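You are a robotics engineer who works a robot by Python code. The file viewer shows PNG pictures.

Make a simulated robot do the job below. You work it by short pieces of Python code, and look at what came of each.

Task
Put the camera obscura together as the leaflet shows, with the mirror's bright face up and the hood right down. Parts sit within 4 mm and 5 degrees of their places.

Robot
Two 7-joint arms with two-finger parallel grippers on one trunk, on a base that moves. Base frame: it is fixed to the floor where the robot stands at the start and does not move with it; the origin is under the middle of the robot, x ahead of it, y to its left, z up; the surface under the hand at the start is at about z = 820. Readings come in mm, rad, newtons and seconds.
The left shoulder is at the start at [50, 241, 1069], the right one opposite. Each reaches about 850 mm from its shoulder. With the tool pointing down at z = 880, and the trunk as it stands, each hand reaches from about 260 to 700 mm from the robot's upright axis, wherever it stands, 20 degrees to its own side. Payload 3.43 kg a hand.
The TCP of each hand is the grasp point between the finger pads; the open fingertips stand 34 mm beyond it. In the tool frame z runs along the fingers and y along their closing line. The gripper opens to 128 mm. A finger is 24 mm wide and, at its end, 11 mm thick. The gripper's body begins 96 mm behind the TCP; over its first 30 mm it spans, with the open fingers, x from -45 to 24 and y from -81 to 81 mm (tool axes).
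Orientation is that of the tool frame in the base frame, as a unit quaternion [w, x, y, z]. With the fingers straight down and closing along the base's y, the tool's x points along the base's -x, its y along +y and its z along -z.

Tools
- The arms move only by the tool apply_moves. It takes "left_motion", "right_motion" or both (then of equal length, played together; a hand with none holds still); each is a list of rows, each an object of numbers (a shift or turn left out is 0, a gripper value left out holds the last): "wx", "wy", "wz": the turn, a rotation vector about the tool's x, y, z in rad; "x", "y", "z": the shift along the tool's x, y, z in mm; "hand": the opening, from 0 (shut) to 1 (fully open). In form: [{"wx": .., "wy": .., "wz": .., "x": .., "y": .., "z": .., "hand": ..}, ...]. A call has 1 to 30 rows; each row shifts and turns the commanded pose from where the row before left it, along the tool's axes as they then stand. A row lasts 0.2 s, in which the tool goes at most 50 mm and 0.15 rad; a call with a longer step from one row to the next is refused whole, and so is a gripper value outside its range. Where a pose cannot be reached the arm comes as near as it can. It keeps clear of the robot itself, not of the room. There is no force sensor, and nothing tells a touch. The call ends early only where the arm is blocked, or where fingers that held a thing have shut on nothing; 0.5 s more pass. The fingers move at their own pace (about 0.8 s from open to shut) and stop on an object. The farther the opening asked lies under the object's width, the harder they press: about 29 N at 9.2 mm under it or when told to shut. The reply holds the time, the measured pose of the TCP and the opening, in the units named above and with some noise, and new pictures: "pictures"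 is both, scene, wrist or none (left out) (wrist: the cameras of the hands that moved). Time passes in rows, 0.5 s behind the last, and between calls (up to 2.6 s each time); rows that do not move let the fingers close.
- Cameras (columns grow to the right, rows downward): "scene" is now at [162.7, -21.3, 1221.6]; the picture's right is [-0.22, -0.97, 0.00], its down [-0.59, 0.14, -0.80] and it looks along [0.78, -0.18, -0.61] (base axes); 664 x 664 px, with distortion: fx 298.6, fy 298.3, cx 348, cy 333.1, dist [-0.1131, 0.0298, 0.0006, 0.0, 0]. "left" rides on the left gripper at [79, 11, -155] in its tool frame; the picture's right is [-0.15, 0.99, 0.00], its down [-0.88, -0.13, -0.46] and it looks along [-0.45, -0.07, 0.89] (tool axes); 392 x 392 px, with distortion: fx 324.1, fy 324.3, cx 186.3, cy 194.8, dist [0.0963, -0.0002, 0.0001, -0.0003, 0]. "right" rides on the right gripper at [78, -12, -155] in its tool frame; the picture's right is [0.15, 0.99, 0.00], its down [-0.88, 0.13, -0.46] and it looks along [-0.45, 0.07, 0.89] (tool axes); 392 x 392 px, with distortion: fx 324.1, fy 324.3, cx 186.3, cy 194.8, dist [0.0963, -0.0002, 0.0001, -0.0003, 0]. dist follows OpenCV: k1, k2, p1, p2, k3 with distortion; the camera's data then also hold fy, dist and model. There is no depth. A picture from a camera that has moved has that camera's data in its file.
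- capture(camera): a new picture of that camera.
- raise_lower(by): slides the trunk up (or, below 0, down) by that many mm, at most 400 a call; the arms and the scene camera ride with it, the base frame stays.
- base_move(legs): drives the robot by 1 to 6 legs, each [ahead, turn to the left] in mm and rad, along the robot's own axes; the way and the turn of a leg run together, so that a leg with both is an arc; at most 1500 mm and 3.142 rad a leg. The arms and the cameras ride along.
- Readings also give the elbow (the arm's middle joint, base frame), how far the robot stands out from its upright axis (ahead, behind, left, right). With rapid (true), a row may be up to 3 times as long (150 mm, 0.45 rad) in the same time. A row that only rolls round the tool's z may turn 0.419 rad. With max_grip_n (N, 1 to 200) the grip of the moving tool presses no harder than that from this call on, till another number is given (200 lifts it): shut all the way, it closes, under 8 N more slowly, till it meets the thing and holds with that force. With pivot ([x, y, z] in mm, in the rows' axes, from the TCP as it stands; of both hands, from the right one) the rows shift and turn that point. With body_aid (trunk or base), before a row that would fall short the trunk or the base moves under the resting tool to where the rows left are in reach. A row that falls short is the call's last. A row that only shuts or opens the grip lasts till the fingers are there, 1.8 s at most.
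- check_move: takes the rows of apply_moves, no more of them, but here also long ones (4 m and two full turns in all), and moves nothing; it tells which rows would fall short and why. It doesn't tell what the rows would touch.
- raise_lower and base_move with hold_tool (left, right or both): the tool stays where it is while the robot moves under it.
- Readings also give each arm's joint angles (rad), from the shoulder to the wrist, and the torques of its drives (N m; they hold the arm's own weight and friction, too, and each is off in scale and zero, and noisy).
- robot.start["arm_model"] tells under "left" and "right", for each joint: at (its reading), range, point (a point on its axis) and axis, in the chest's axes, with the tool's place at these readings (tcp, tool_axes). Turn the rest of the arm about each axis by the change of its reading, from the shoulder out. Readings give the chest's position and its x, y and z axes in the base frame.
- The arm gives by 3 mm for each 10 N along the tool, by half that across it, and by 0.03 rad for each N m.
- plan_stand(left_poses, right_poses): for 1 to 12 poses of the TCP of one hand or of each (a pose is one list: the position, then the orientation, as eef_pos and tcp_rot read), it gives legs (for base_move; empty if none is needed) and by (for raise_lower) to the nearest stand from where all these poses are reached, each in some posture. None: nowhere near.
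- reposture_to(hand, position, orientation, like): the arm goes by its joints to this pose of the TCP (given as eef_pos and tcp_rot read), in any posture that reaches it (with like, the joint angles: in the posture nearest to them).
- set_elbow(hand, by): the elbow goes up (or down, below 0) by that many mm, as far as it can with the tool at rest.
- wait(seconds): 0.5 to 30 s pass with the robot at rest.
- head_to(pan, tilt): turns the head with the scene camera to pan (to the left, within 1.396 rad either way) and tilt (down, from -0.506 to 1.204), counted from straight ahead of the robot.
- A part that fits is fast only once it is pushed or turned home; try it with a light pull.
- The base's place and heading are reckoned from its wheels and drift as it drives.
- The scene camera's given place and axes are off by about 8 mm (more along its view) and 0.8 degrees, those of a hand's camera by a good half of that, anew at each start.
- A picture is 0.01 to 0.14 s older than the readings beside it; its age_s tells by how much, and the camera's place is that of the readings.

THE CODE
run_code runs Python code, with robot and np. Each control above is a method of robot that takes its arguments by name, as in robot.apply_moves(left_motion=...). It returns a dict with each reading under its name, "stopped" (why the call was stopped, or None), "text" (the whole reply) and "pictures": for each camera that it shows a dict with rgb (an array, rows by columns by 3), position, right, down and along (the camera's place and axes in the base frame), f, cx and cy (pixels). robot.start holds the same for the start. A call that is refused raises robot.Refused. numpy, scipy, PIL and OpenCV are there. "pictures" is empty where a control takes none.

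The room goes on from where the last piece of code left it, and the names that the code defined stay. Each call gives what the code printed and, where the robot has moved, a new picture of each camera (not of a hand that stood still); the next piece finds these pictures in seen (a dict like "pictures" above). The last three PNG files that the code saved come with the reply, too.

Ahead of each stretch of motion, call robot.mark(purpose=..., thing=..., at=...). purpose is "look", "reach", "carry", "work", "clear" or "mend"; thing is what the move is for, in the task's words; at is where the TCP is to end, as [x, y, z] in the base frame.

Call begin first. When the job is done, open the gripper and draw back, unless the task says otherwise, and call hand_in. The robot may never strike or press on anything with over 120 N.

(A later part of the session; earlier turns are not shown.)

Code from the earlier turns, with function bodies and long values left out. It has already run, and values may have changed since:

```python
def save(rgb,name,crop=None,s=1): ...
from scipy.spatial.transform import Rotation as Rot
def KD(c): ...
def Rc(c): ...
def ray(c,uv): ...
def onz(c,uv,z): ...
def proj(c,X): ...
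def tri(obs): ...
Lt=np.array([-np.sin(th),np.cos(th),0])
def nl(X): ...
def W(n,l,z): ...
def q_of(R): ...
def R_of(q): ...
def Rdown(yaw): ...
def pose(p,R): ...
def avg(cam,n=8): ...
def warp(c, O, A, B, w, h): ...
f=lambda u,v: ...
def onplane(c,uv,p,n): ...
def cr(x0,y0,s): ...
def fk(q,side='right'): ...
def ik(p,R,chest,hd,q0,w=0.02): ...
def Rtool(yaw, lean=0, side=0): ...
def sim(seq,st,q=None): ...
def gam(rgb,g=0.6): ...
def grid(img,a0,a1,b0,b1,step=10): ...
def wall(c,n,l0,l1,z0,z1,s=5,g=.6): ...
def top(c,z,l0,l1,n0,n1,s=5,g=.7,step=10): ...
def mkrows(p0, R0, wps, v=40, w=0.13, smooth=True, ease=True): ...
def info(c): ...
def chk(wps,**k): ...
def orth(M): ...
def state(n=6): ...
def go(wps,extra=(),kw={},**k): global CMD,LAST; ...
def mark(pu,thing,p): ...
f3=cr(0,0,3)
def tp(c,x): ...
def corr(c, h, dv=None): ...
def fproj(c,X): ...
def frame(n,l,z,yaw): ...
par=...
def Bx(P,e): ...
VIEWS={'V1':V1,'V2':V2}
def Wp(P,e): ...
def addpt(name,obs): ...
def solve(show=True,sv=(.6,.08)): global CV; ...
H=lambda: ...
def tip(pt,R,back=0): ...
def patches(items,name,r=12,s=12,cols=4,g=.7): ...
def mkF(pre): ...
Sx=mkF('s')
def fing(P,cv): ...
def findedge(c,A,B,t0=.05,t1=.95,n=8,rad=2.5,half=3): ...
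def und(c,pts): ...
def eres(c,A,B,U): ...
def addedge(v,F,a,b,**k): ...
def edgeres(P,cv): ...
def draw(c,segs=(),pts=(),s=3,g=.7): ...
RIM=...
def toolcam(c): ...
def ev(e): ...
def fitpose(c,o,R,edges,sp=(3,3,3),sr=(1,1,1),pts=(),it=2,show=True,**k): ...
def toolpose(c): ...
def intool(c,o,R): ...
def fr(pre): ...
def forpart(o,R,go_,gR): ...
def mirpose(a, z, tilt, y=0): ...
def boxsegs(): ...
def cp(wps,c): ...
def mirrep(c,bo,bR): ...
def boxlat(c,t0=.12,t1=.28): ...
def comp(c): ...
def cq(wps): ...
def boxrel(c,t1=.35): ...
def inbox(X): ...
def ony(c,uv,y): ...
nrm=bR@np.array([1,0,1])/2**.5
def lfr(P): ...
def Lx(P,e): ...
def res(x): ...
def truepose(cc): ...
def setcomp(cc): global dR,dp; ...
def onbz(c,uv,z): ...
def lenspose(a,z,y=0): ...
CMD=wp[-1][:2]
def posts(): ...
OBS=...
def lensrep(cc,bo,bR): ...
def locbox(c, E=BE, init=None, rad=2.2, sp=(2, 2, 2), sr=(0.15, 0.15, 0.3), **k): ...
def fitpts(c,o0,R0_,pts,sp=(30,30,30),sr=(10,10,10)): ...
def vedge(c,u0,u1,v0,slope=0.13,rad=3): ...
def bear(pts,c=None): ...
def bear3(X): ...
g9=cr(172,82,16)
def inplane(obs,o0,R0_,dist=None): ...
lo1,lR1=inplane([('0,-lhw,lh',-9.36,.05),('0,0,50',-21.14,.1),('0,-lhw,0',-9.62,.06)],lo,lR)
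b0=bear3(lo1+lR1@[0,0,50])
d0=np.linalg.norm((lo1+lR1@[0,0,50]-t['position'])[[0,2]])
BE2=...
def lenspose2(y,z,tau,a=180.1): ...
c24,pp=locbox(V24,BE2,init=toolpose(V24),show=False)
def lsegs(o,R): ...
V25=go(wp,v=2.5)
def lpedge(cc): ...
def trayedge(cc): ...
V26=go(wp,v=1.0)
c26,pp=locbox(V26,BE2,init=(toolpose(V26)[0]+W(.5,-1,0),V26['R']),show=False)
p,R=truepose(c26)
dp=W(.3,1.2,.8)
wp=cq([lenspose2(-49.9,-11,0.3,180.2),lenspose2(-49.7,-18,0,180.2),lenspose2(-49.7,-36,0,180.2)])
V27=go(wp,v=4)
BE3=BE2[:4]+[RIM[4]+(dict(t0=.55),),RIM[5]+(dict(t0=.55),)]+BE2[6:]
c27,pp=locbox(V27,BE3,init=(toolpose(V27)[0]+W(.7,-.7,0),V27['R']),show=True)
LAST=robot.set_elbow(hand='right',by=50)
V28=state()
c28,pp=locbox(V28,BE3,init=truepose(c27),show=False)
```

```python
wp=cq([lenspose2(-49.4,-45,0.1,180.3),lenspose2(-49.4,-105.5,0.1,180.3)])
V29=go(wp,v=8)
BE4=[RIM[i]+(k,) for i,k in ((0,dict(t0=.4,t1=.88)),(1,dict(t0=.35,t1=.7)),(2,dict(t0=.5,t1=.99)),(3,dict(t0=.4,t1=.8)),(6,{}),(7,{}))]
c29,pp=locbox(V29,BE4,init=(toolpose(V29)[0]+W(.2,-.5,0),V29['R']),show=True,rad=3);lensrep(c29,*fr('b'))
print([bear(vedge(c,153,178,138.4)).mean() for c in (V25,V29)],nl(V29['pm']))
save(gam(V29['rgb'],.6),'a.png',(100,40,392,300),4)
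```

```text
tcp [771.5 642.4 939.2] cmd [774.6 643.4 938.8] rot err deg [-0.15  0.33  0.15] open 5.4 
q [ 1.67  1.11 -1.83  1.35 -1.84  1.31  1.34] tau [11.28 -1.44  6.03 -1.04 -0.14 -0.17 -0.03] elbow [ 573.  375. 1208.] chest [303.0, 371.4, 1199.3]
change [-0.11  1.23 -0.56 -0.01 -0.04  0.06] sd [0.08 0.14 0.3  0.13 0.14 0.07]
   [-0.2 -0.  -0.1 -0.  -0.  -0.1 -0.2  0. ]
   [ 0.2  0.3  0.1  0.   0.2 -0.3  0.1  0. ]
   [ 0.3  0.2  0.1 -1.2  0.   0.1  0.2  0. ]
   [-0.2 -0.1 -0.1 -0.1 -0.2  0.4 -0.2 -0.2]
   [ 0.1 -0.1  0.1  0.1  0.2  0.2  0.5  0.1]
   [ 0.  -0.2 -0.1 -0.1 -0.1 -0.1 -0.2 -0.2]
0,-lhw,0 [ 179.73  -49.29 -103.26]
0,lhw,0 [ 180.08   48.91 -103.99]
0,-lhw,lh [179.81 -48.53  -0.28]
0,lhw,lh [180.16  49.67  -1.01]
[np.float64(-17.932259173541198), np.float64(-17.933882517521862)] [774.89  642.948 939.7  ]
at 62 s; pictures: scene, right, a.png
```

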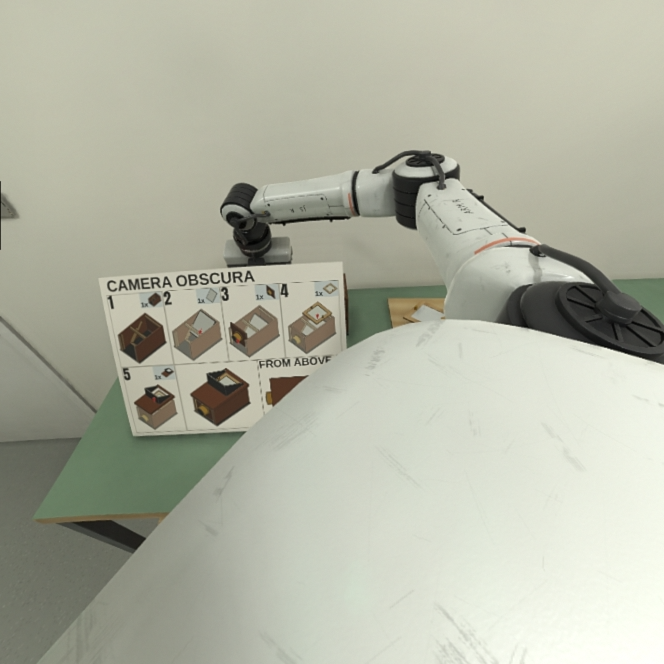

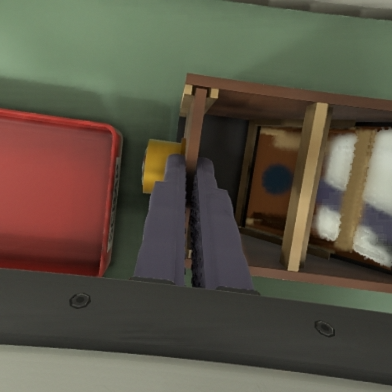

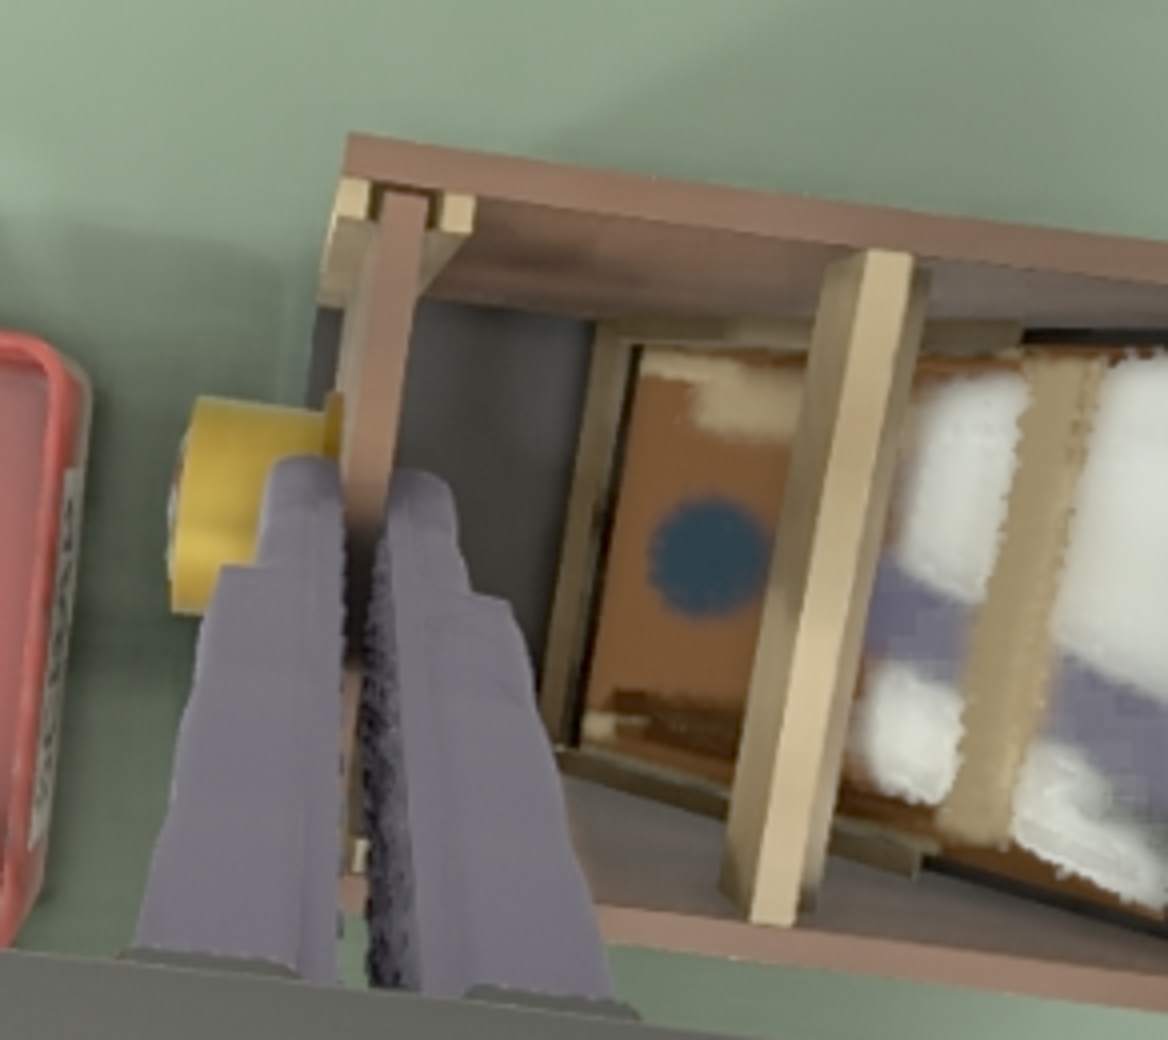

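```python
wp=[(CMD[0]+W(0,0,45),Rtool(-182,15),24),(W(780,600,1020),Rtool(-150,5),70),(W(780,560,1020),Rtool(-100,0),108)]
mark("clear","lens board",wp[-1][0])
rows=[dict(hand=24/128)]+mkrows(CMD[0],CMD[1],wp,v=30)
print(robot.check_move(right_motion=rows)['text'])
LAST=robot.apply_moves(right_motion=rows);CMD=wp[-1][:2];print(LAST['stopped'])
V30=state();info(V30)
save(draw(corr(V30,H()),boxsegs()+posts(),g=.6),'a.png')
```

```text
every row is in reach
None
tcp [ 778.7  558.8 1018.1] cmd [ 780.  560. 1020.] rot err deg [-0.09 -0.06  0.02] open 108.6 
q [ 1.8   1.19 -1.72  1.06 -1.53  1.67 -0.53] tau [11.88 -2.3   5.64 -0.51 -0.07 -0.06 -0.05] elbow [ 569.  347. 1225.] chest [303.4, 371.4, 1199.6]
at 66 s; pictures: scene, right, a.png
```

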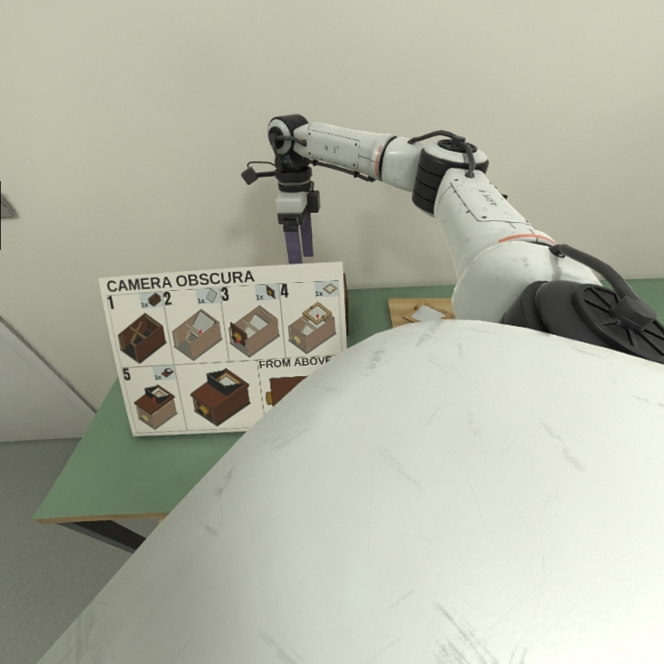

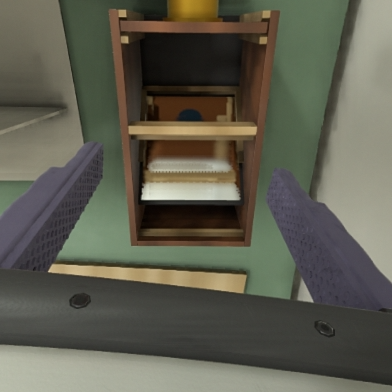

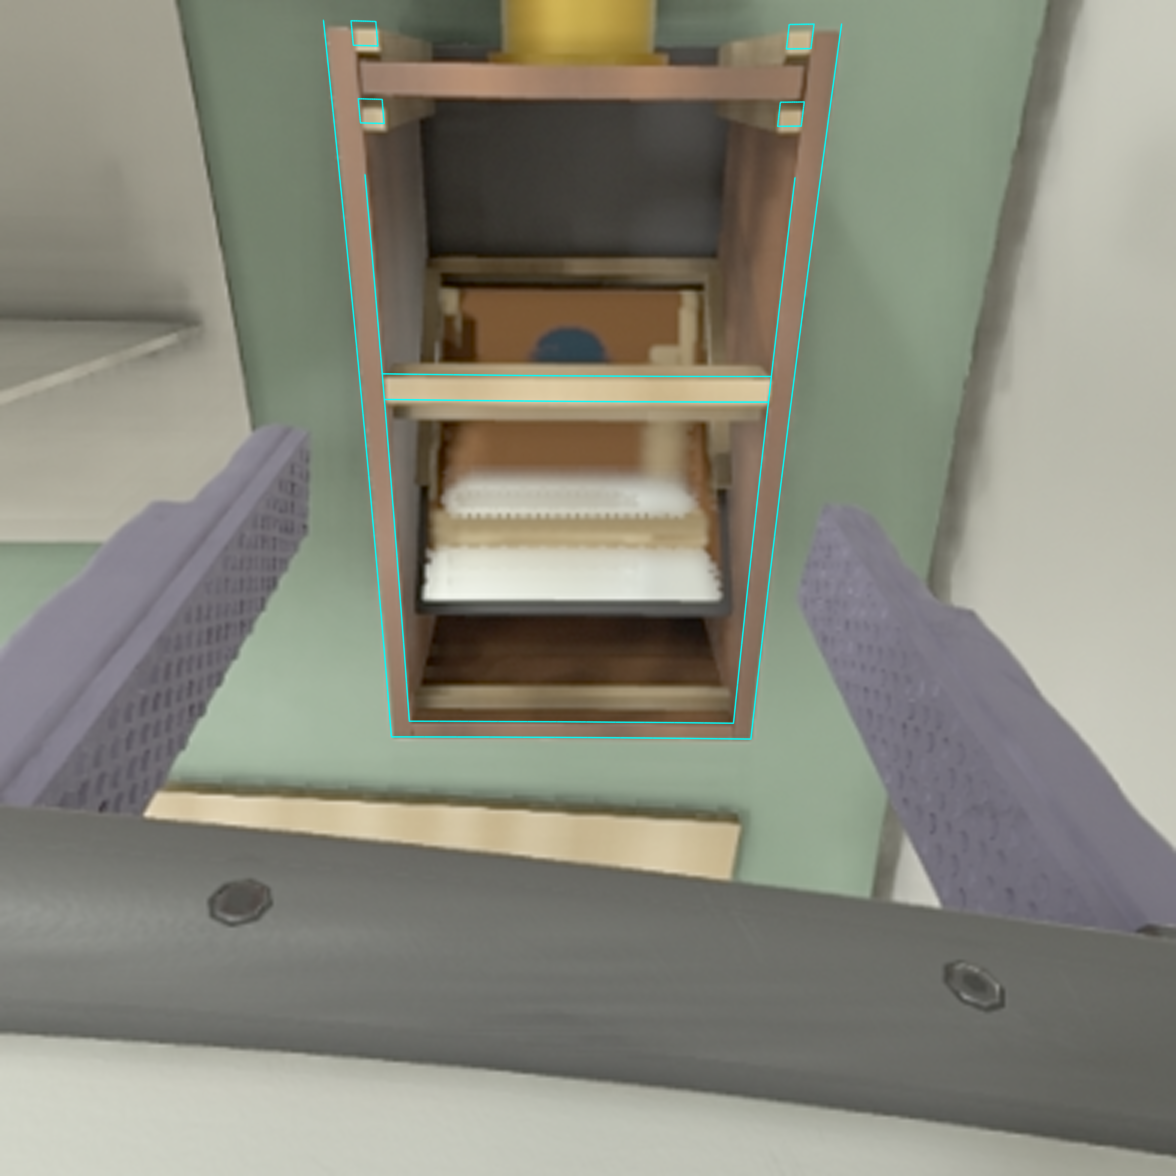

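```python
c30,pp=locbox(V30,[e+(dict(t0=.05,t1=.95),) for e in RIM],init=toolpose(V30),show=True,rad=2.5)
bo,bR=fr('b')
def ona(c,uv,a): return inbox(onplane(c,uv,bo+bR[:,0]*a,bR[:,0]))
for nm,c in (('14',CV['V14']),('2',CV['V2']),('30',c30),('24',c24)):
    pts=findedge(c,Bx(par,'t,-40,-8.5'),Bx(par,'t,40,-8.5'),rad=2.5);print(nm,np.round([ona(c,u,par['t'])[2] for u in pts],1))
print('lens top',[onbz(c30,f3(*u),-.5).round(1) for u in [(363,62),(365,96),(804,66),(800,99)]])
for uv in [(413,612),(732,617)]: print('mirror top corner',inbox(onplane(c30,f3(*uv),bo+bR@[par['ra'],0,par['rz']]+4*nrm,nrm)))
print({k:round(float(par[k]),2) for k in par if k[0] in 'sk'})
so,sR=fr('s')
for nm in ('V14','V8'):
    c=CV[nm];pts=findedge(c,Sx(par,'sa,-40,-4.5'),Sx(par,'sa,40,-4.5'),rad=1.2);print(nm,np.round([(sR.T@(onplane(c,u,Sx(par,'sa,0,0'),sR[:,0])-so))[2] for u in pts],1))
save(gam(V30['rgb'],.6),'a.png',(100,0,290,55),7)
```

```text
change [-1.1  -0.24 -0.94 -0.03 -0.05  0.01] sd [0.09 0.1  0.18 0.13 0.09 0.05]
   [ 0.   0.1  0.1  0.2  0.  -0.3  0.2  0. ]
   [-0.   0.3 -0.3  0.1 -0.  -0.1 -0.  -0.1]
   [ 0.2  0.   0.1 -0.1 -0.1  0.1 -0.2 -0.1]
   [-0.2 -0.1  0.1 -0.2 -0.3  0.6 -0.   0.2]
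   [-0.1  0.3  0.1  0.2  0.2  0.1 -0.   0.1]
   [-0.2 -0.1  0.2 -0.  -0.  -0.  -0.  -0.1]
   [ 0.1 -0.1 -0.  -0.2  0.2  0.2  0.4 -0. ]
   [-0.2 -0.1 -0.  -0.  -0.1 -0.1 -0.1 -0.1]
14 [-7.7 -7.8 -7.8 -7.9 -7.7 -7.8 -7.7 -7.6]
2 [-7.7 -7.5 -7.7 -7.8 -7.5 -7.7 -7.7 -7.5]
30 [-7.3 -7.7 -7.7 -8.  -8.  -7.8 -7.7 -7.7]
24 [-7.6 -7.8 -7.8 -7.8 -7.8 -7.8 -7.8 -7.4]
lens top [array([183.1,  48.5,  -0.5]), array([176.7,  48.7,  -0.5]), array([182.9, -49.1,  -0.5]), array([176.6, -49.1,  -0.5])]
mirror top corner [ 37.098  49.069 -13.635]
mirror top corner [ 36.39  -49.072 -13.072]
{'strut_n': 650.59, 'strut_l': 567.29, 'strut_z': 820.27, 'sn': 758.87, 'sl': 245.12, 'sz': 831.15, 'syaw': 134.0, 'sa': 48.91, 'sb': 48.87, 'si': 35.04, 'sj': 34.58, 'kb': 39.29, 'kz': 10.51}
V14 [-5.1 -4.9 -5.1 -4.9 -5.1 -4.9 -5.1 -4.7]
V8 []
at 66 s; pictures: a.png
```

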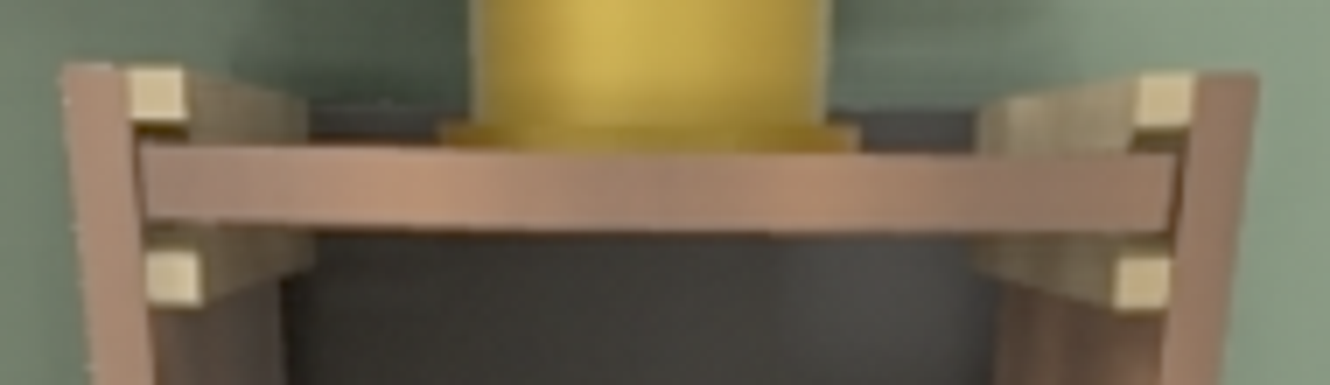

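```python
dp=W(1.0,0.3,0.9);dR=np.eye(3)
R=Rtool(par['syaw']-180);pt=Sx(par,[0,0,3.7])
wp=[(W(775,400,1005),Rtool(-78),108)]+cq([(tip(pt,R,85)+Lt*25,Rtool(-52),108),(tip(pt,R,28),R,108)])
chk(wp)
mark("reach","screen",tip(pt,R))
V31=go(wp)
SE=[('sa,-sb,0','sa,sb,0'),('-sa,-sb,0','-sa,sb,0'),('-sa,sb,0','sa,sb,0'),('-sa,-sb,0','sa,-sb,0'),('si,-sj,0','si,sj,0'),('-si,-sj,0','-si,sj,0'),('-si,sj,0','si,sj,0'),('-si,-sj,0','si,-sj,0')]
save(draw(corr(V31,H()),[(Sx(par,a),Sx(par,b)) for a,b in SE]),'a.png')
```

```text
11 rows
every row is in reach
tcp [758.  245.1 897.4] cmd [759.9 245.4 897.8] rot err deg [0.18 0.2  0.34] open 108.6 
q [ 1.8   1.9  -1.91  1.23 -1.6   1.44 -1.98] tau [ 0.8  -2.85  6.46 -0.05 -0.07  0.07  0.  ] elbow [ 474.  160. 1174.] chest [303.3, 371.4, 1199.8]
at 69 s; pictures: scene, right, a.png
```

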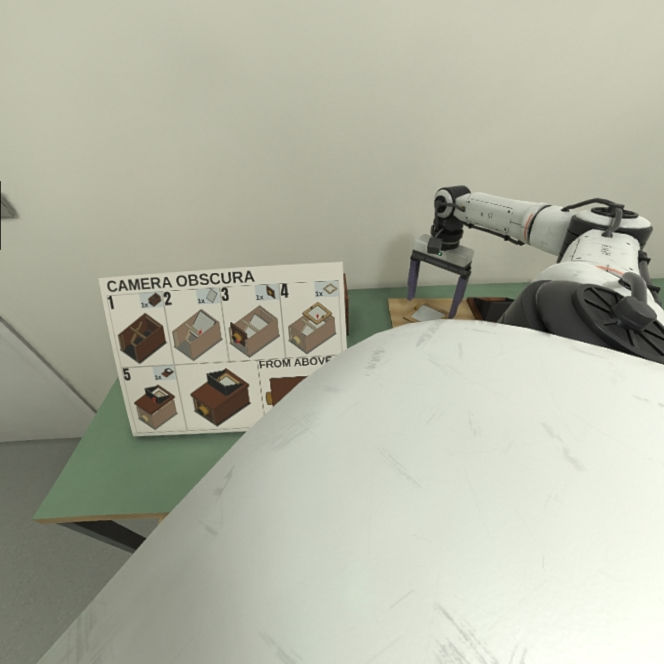

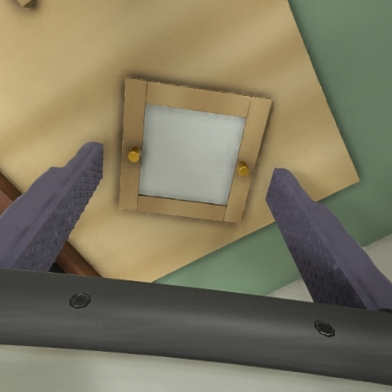

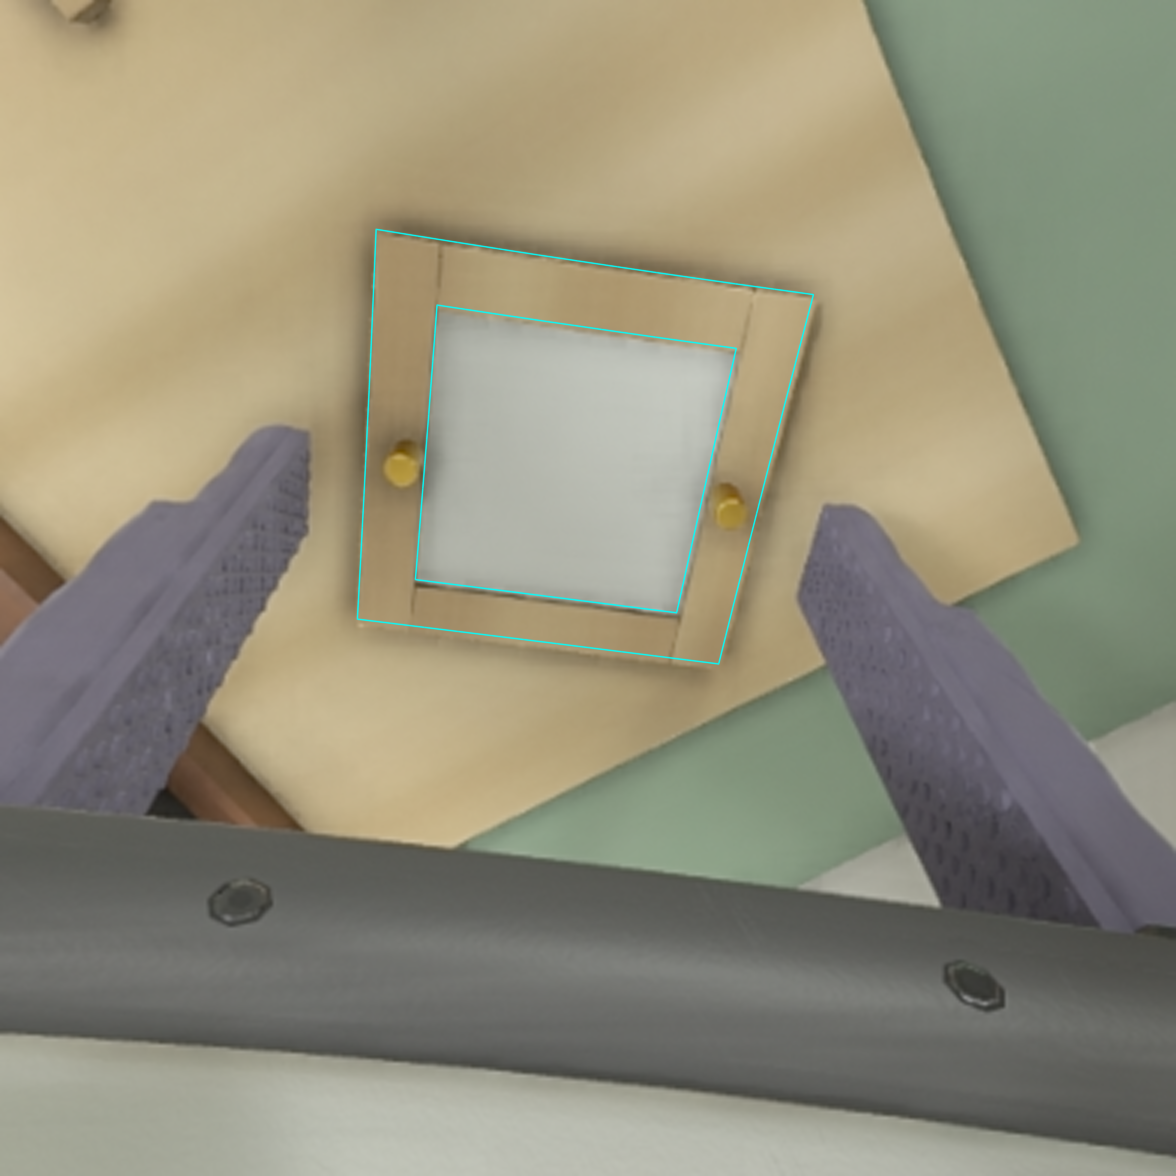

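```python
VIEWS['V31']=V31
OBS+=[('V31',Sx,'sa,sb,0',f3(376,232)),('V31',Sx,'sa,-sb,0',f3(815,298)),('V31',Sx,'-sa,sb,0',f3(358,625)),('V31',Sx,'-sa,-sb,0',f3(720,668)),('V31',Sx,'si,sj,0',f3(437,308)),('V31',Sx,'si,-sj,0',f3(739,352)),('V31',Sx,'-si,sj,0',f3(415,586)),('V31',Sx,'-si,-sj,0',f3(680,618)),('V31',Sx,'0,kb,kz',f3(401,470)),('V31',Sx,'0,-kb,kz',f3(730,514)),('V31',Wp,'bc_n,bc_l,bc_z',f3(1079,544))]
solve(False,(1,.1));print({k:round(float(par[k]),2) for k in par if k[0] in 'skh'})
setcomp(CV['V31'])
R=Rtool(par['syaw']-180);pt=Sx(par,[0,0,3.5])
assert np.linalg.norm(dp)<4
V32=go(cq([(tip(pt,R),R,100)]),v=12,extra=[dict(hand=0.0)])
save(gam(V32['rgb'],.7),'a.png',(70,50,330,270),4.5)
```

```text
{'hw': 55.79, 'h0': 4.17, 'h1': -1.15, 'h2': -5.01, 'h3': 0.07, 'h4': 0.01, 'h5': 0.03, 'strut_n': 650.64, 'strut_l': 567.19, 'strut_z': 820.29, 'sn': 758.92, 'sl': 245.22, 'sz': 831.45, 'syaw': 134.06, 'sa': 48.95, 'sb': 48.82, 'si': 35.11, 'sj': 34.63, 'kb': 39.17, 'kz': 10.62, 'hc_n': 620.73, 'hc_l': 132.7, 'hc_z': 827.63}
dp [2.44  0.17  1.879] [-0.206 -0.231  0.325]
tcp [758.3 244.  870.1] cmd [761.4 245.4 870.8] rot err deg [ 0.1  -0.    0.14] open 85.0 
q [ 1.84  1.89 -2.02  1.22 -1.58  1.35 -2.  ] tau [ 1.54 -3.81  6.03 -0.44  0.   -0.01 -0.05] elbow [ 479.  162. 1170.] chest [303.3, 371.3, 1199.4]
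at 71 s; pictures: scene, right, a.png
```

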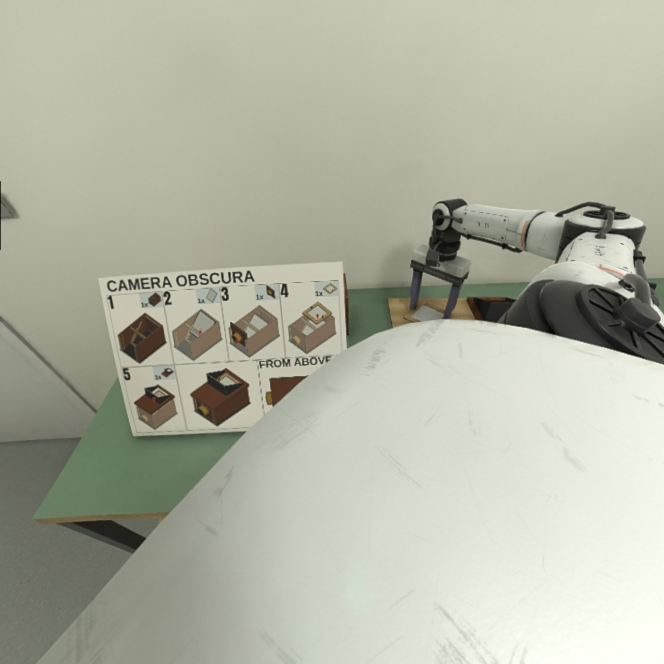

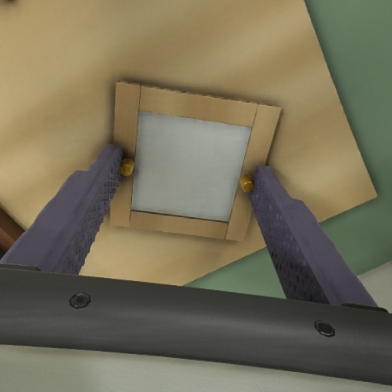

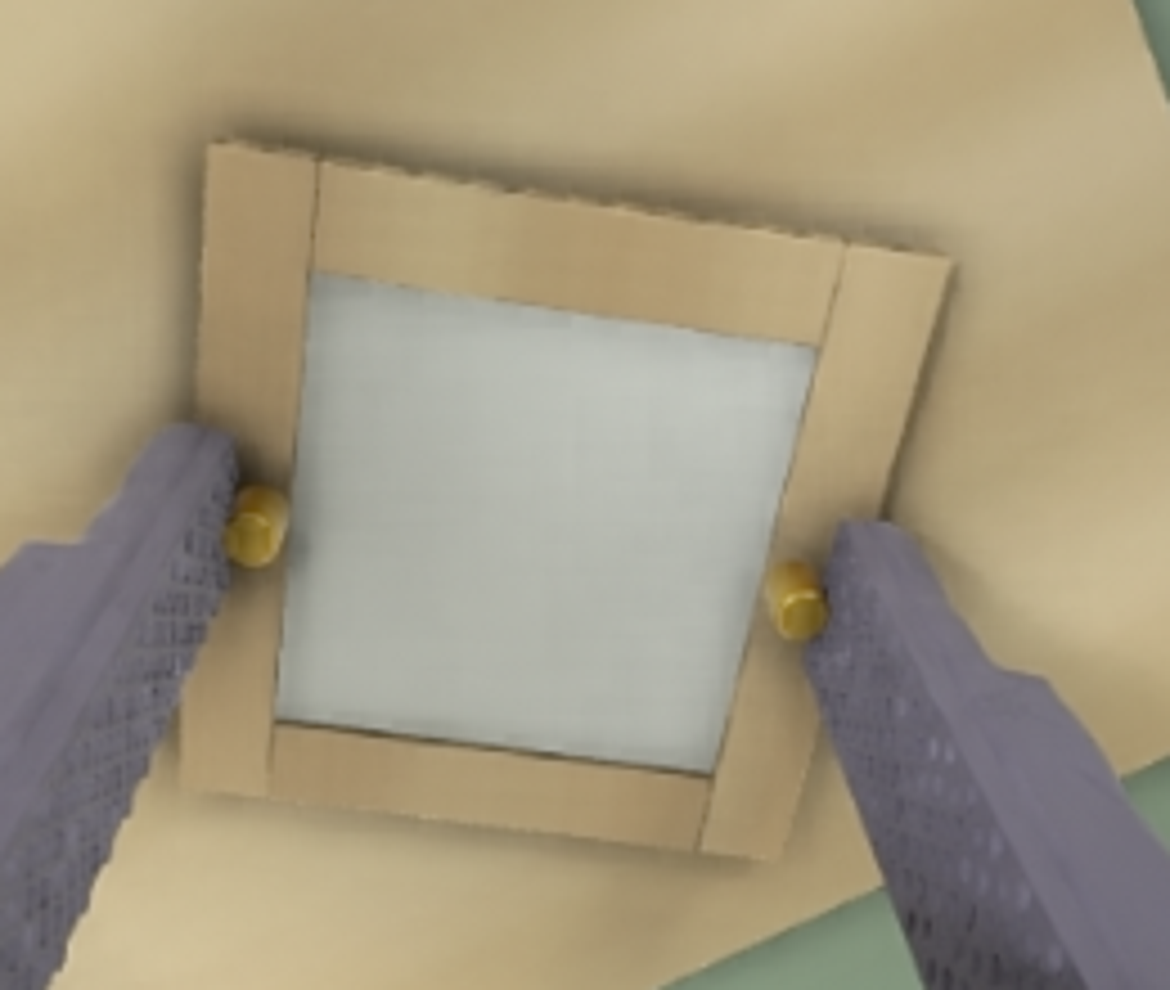

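```python
g10=cr(70,50,4.5)
so,sR=intool(V32,*fr('s'))
so,sR=fitpts(toolcam(V32),so,sR,[('sa,sb,0',g10(207,142)),('sa,-sb,0',g10(953,260)),('-sa,sb,0',g10(178,787)),('-sa,-sb,0',g10(781,861)),('si,sj,0',g10(311,272)),('si,-sj,0',g10(820,349)),('-si,sj,0',g10(274,725)),('-si,-sj,0',g10(714,781))],sp=(3,3,3),sr=(.3,.3,2))
print(so)
def scrpose(z,a=56.4,y=0):
    bo,bR=fr('b');return forpart(bo+bR@[a,y,z+5],bR,so,sR)
dp=W(.7,.7,.9);dR=np.eye(3)
wp=[(CMD[0]+W(0,0,25),CMD[1]),(W(768,330,985),Rtool(-65)),(W(776,430,1005),Rtool(-87))]+cq([scrpose(12)])
mark("carry","screen",scrpose(-8)[0])
V33=go(wp,v=30)
save(draw(corr(V33,H()),boxsegs(),g=.6),'a.png')
```

```text
change [-0.91  1.2   1.81  0.03 -0.11  0.02] res [-0.   0.2  0.  -0.1  0.1  0.2 -0.1  0.4  0.1 -0.1  0.1 -0.2  0.2 -0.2 -0.4 -0.1]
[-0.344  0.033 36.793]
tcp [779.4 518.9 984.4] cmd [781.4 519.2 984.5] rot err deg [-0.2  -0.08 -0.1 ] open 85.0 
q [ 1.78  1.31 -1.78  1.16 -1.53  1.59 -0.7 ] tau [10.63 -2.19  6.39 -0.43  0.   -0.14 -0.1 ] elbow [ 565.  310. 1212.] chest [303.3, 371.3, 1199.3]
at 74 s; pictures: scene, right, a.png
```

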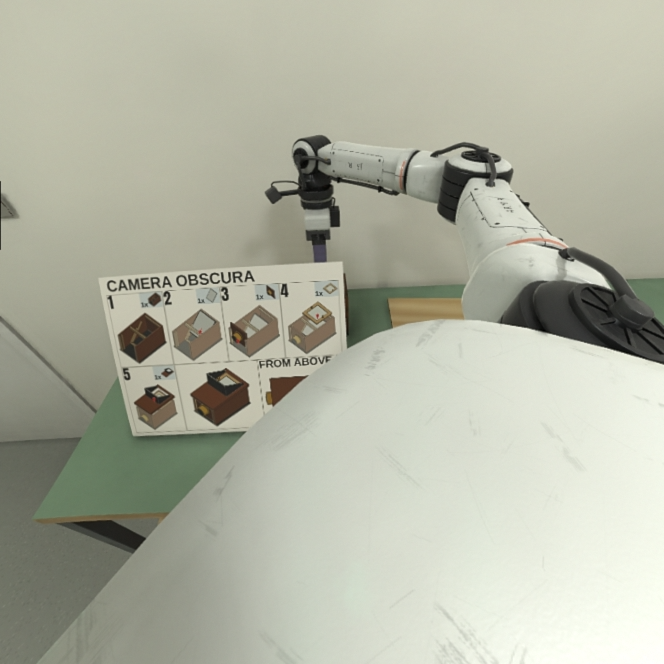

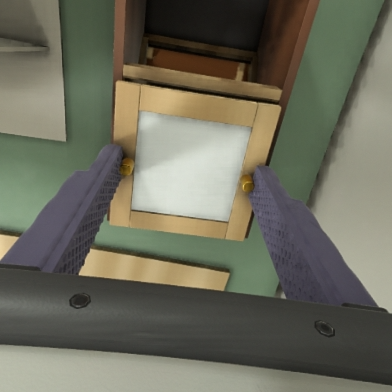

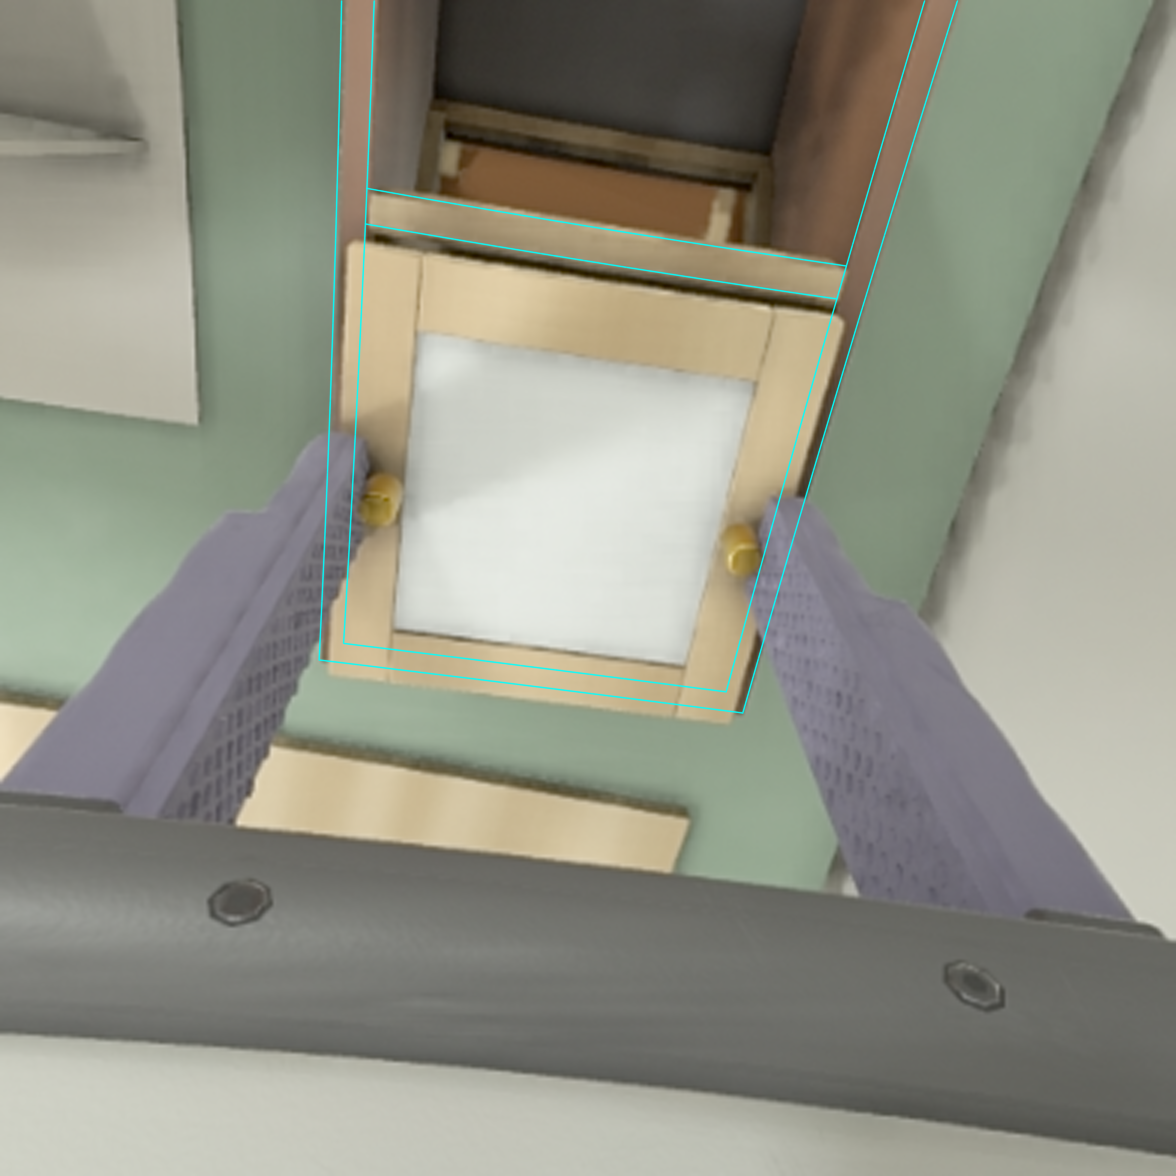

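```python
SE2=[SE[0],SE[1],SE[2]+(dict(t0=.68),),SE[3]+(dict(t0=.68),),SE[2]+(dict(t0=.03,t1=.13,n=4),),SE[3]+(dict(t0=.03,t1=.2,n=4),),SE[4]]
def scrrep(cc):
    p,R=truepose(cc);bo,bR=fr('b')
    for e in ('sa,sb,-5','sa,-sb,-5','-sa,sb,-5','-sa,-sb,-5'): print(e,(bR.T@(p+R@(so+sR@ev(e))-bo)).round(2))
    print('limits a',par['t'],par['ca'],'y',par['hw']-par['t'])
so,sR,pp1=fitpose(toolcam(V33),so,sR,SE2,sp=(2,2,2),sr=(.3,1,1),rad=1.8)
BS=[RIM[0]+(dict(t0=.38,t1=.78),),RIM[1]+(dict(t0=.4,t1=.78),),RIM[2]+(dict(t0=.74,t1=.95),),RIM[3]+(dict(t0=.74,t1=.92),),RIM[6],RIM[7],RIM[0]+(dict(t0=.02,t1=.11,n=4),)]
c33,pp=locbox(V33,BS,init=toolpose(V33),rad=2.5);scrrep(c33)
save(draw(c33,boxsegs(),np.vstack([pp,pp1]),s=4.5,g=.7)[:1150,400:1500],'a.png')
```

```text
change [-0.07  0.18  0.05  0.05 -0.36 -0.02] sd [0.1  0.06 0.16 0.23 0.16 0.08]
   [ 0.3  0.1  0.1  0.1  0.1 -0.  -0.1  0.1]
   [ 0.  -0.1 -0.2 -0.1  0.1  0.1  0.   0.2]
   [-0.  -0.  -0.  -0.  -0.1 -0.  -0.  -0.1]
   [-0.1 -0.2 -0.2 -0.2]
   [0.2 0.4 0.2 0.3]
   [-0.2 -0.3  0.1 -0.3  0.1 -0.4  0.9 -0.2]
change [-0.32 -0.28 -0.13  0.02 -0.04 -0.1 ] sd [0.1  0.16 0.37 0.15 0.15 0.07]
   [-0.1 -0.  -0.  -0.1  0.1 -0.1  0.1 -0.1]
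   [ 0.3 -0.2  0.2  0.3]
   [ 0.   0.2  0.1  0.  -0.1 -0.1  0.   0.1]
   [-0.3 -0.1 -0.2  0.2  0.  -0.1]
   [ 0.  -0.  -0.  -2.  -2.2 -2.  -0.  -1.9]
   [-1.   2.1  2.   1.9  2.   1.9  2.1 -1. ]
   [-0.   0.1 -0.  -0.3]
sa,sb,-5 [105.73  50.73  12.99]
sa,-sb,-5 [106.04 -46.9   13.28]
-sa,sb,-5 [ 7.83 50.41 12.59]
-sa,-sb,-5 [  8.15 -47.22  12.87]
limits a 5.865720263148848 107.11962415011178 y 49.923719055724234
at 74 s; pictures: a.png
```

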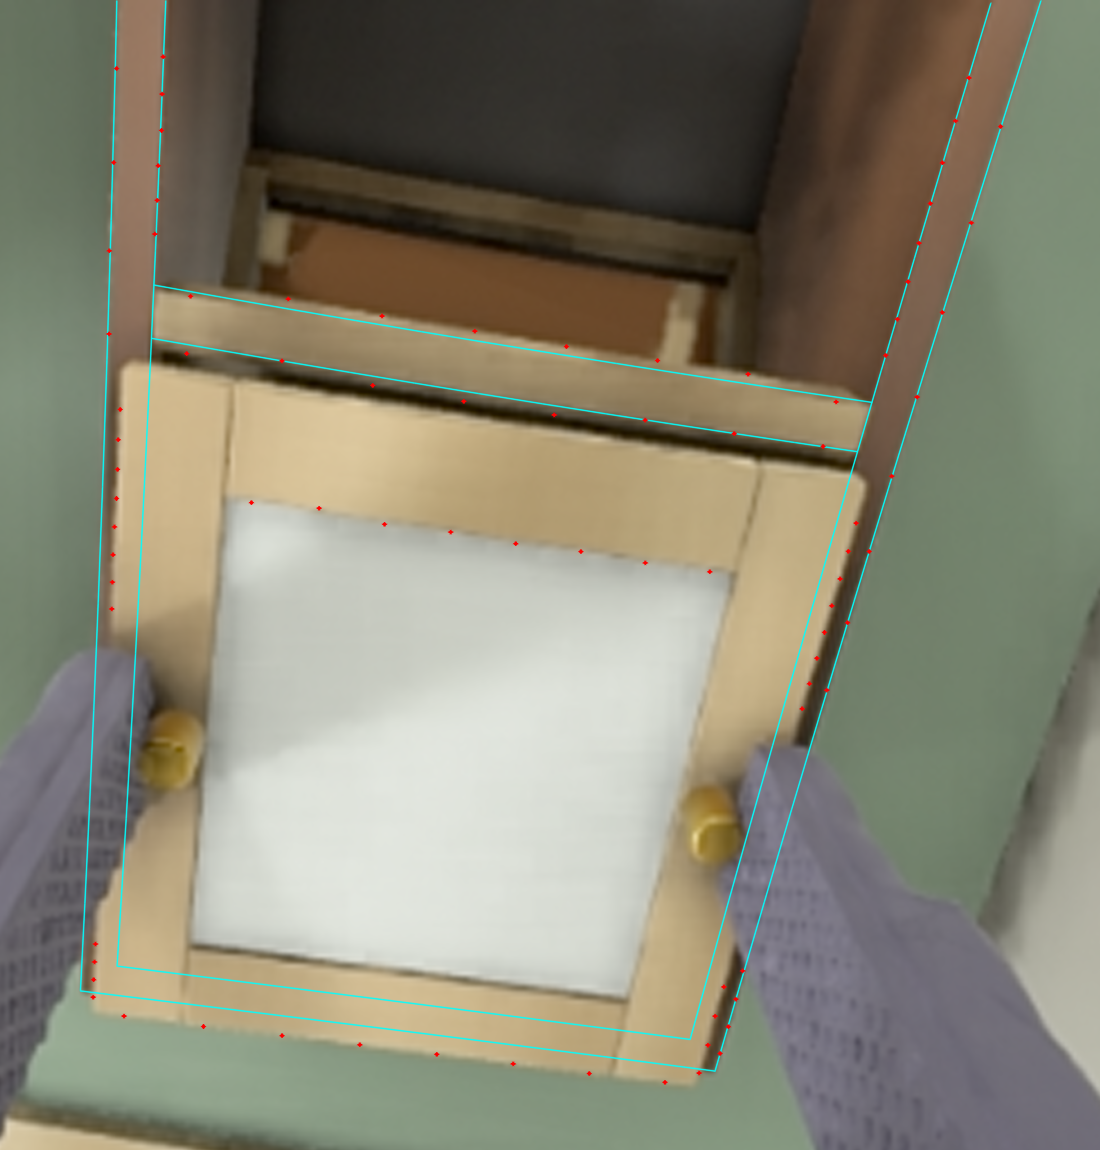

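```python
setcomp(c33)
BS=BS[:4]+[('ca,-49.4,0','ca,-47.5,0',dict(n=3,half=1)),('ca,49.4,0','ca,47.5,0',dict(n=3,half=1)),('cb,-49.4,0','cb,-47.5,0',dict(n=3,half=1)),('cb,49.4,0','cb,47.5,0',dict(n=3,half=1)),BS[-1],RIM[1]+(dict(t0=.015,t1=.05,n=3,half=2),)]
V34=go(cq([scrpose(8),scrpose(2)]),v=4)
c34,pp=locbox(V34,BS,rad=2.5);scrrep(c34)
save(draw(c34,boxsegs(),pp,s=4.5,g=.7)[:1150,400:1500],'a.png')
```

```text
dp [ 2.412 -0.029  0.018] [ 0.23   0.106 -0.199]
tcp [780.3 516.7 973.3] cmd [783.3 518.8 973.5] rot err deg [-0.3   0.26  0.21] open 85.0 
q [ 1.75  1.31 -1.78  1.15 -1.52  1.56 -0.7 ] tau [ 9.63 -1.83  6.04 -0.63 -0.01 -0.07 -0.02] elbow [ 567.  313. 1212.] chest [303.3, 371.3, 1199.3]
change [ 0.58  0.24 -0.04 -0.02 -0.03  0.46] sd [0.1  0.13 0.31 0.15 0.13 0.06]
   [-0.1 -0.   0.1 -0.1  0.   0.   0.  -0.1]
   [-0.3 -0.4  0.2  0.1 -0.1 -0.   0.2]
   [ 0.1  0.1  0.1  0.  -0.2  0.   0.   0.1]
   [-0.  -0.  -0.1 -0.1 -0.2  0.3]
   [0.4 0.3 0.2]
   [-0.7 -0.6 -0.6]
   [-0.4 -0.4 -0.5]
   [0.4 0.3 0.4]
   [-0.   0.1 -0.1  0.1]
   [-0.5  1.7  1.6]
sa,sb,-5 [105.16  47.73   2.  ]
sa,-sb,-5 [104.37 -49.9    1.97]
-sa,sb,-5 [ 7.26 48.52  2.05]
-sa,-sb,-5 [  6.48 -49.11   2.02]
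limits a 5.865720263148848 107.11962415011178 y 49.923719055724234
at 75 s; pictures: scene, right, a.png
```

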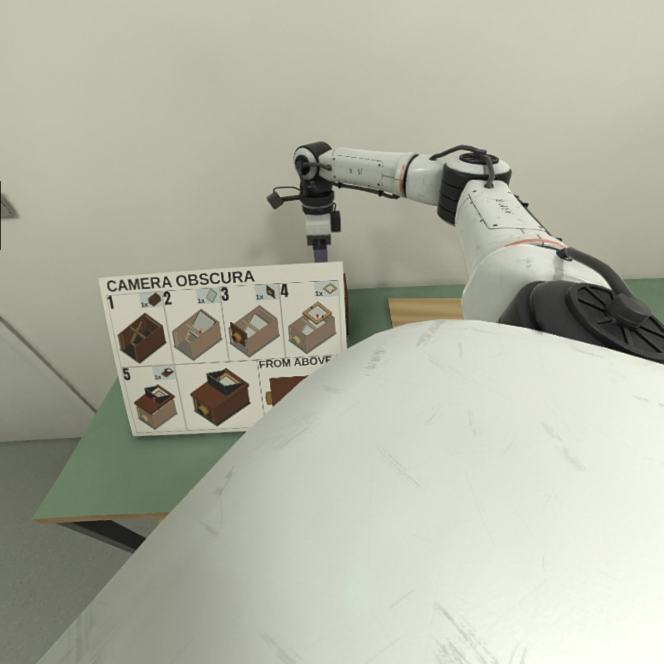

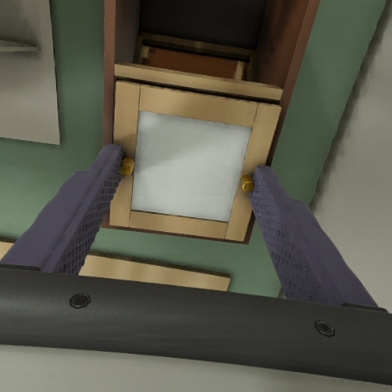

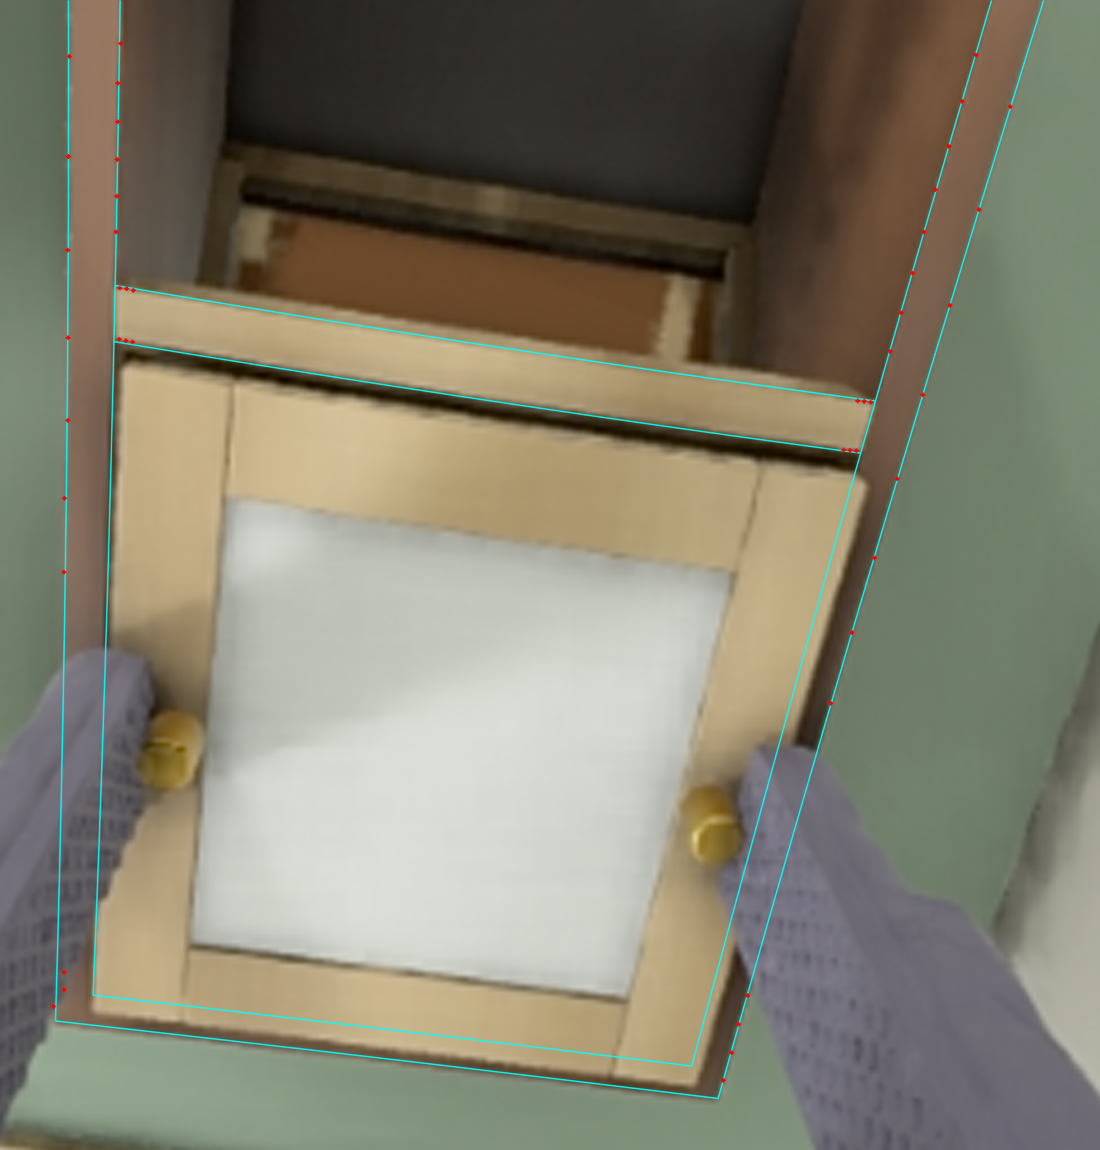

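```python
def nudge(da=0,dy=0,dz=0,dyaw=0,base=None):
    p,R=base or CMD;bo,bR=fr('b');return (p+bR@[da,dy,dz],Rot.from_euler('z',dyaw,degrees=True).as_matrix()@R)
BS=BS[:-1]+[RIM[4]]
V35=go([nudge(.7,.6,-1.2,.35)],v=2)
c35,pp=locbox(V35,BS,init=truepose(c34),rad=2.2,show=False);scrrep(c35)
```

```text
tcp [778.7 519.4 970.8] cmd [782.7 519.5 972.3] rot err deg [ 0.17 -0.11  0.18] open 85.0 
q [ 1.75  1.3  -1.78  1.13 -1.52  1.57 -0.71] tau [ 9.95 -2.38  6.03 -1.15  0.05  0.05 -0.1 ] elbow [ 565.  316. 1210.] chest [303.6, 371.4, 1199.3]
sa,sb,-5 [105.8   49.21  -0.06]
sa,-sb,-5 [106.02 -48.42  -0.23]
-sa,sb,-5 [ 7.9  48.99  0.04]
-sa,-sb,-5 [  8.13 -48.64  -0.13]
limits a 5.865720263148848 107.11962415011178 y 49.923719055724234
at 76 s; pictures: scene
```

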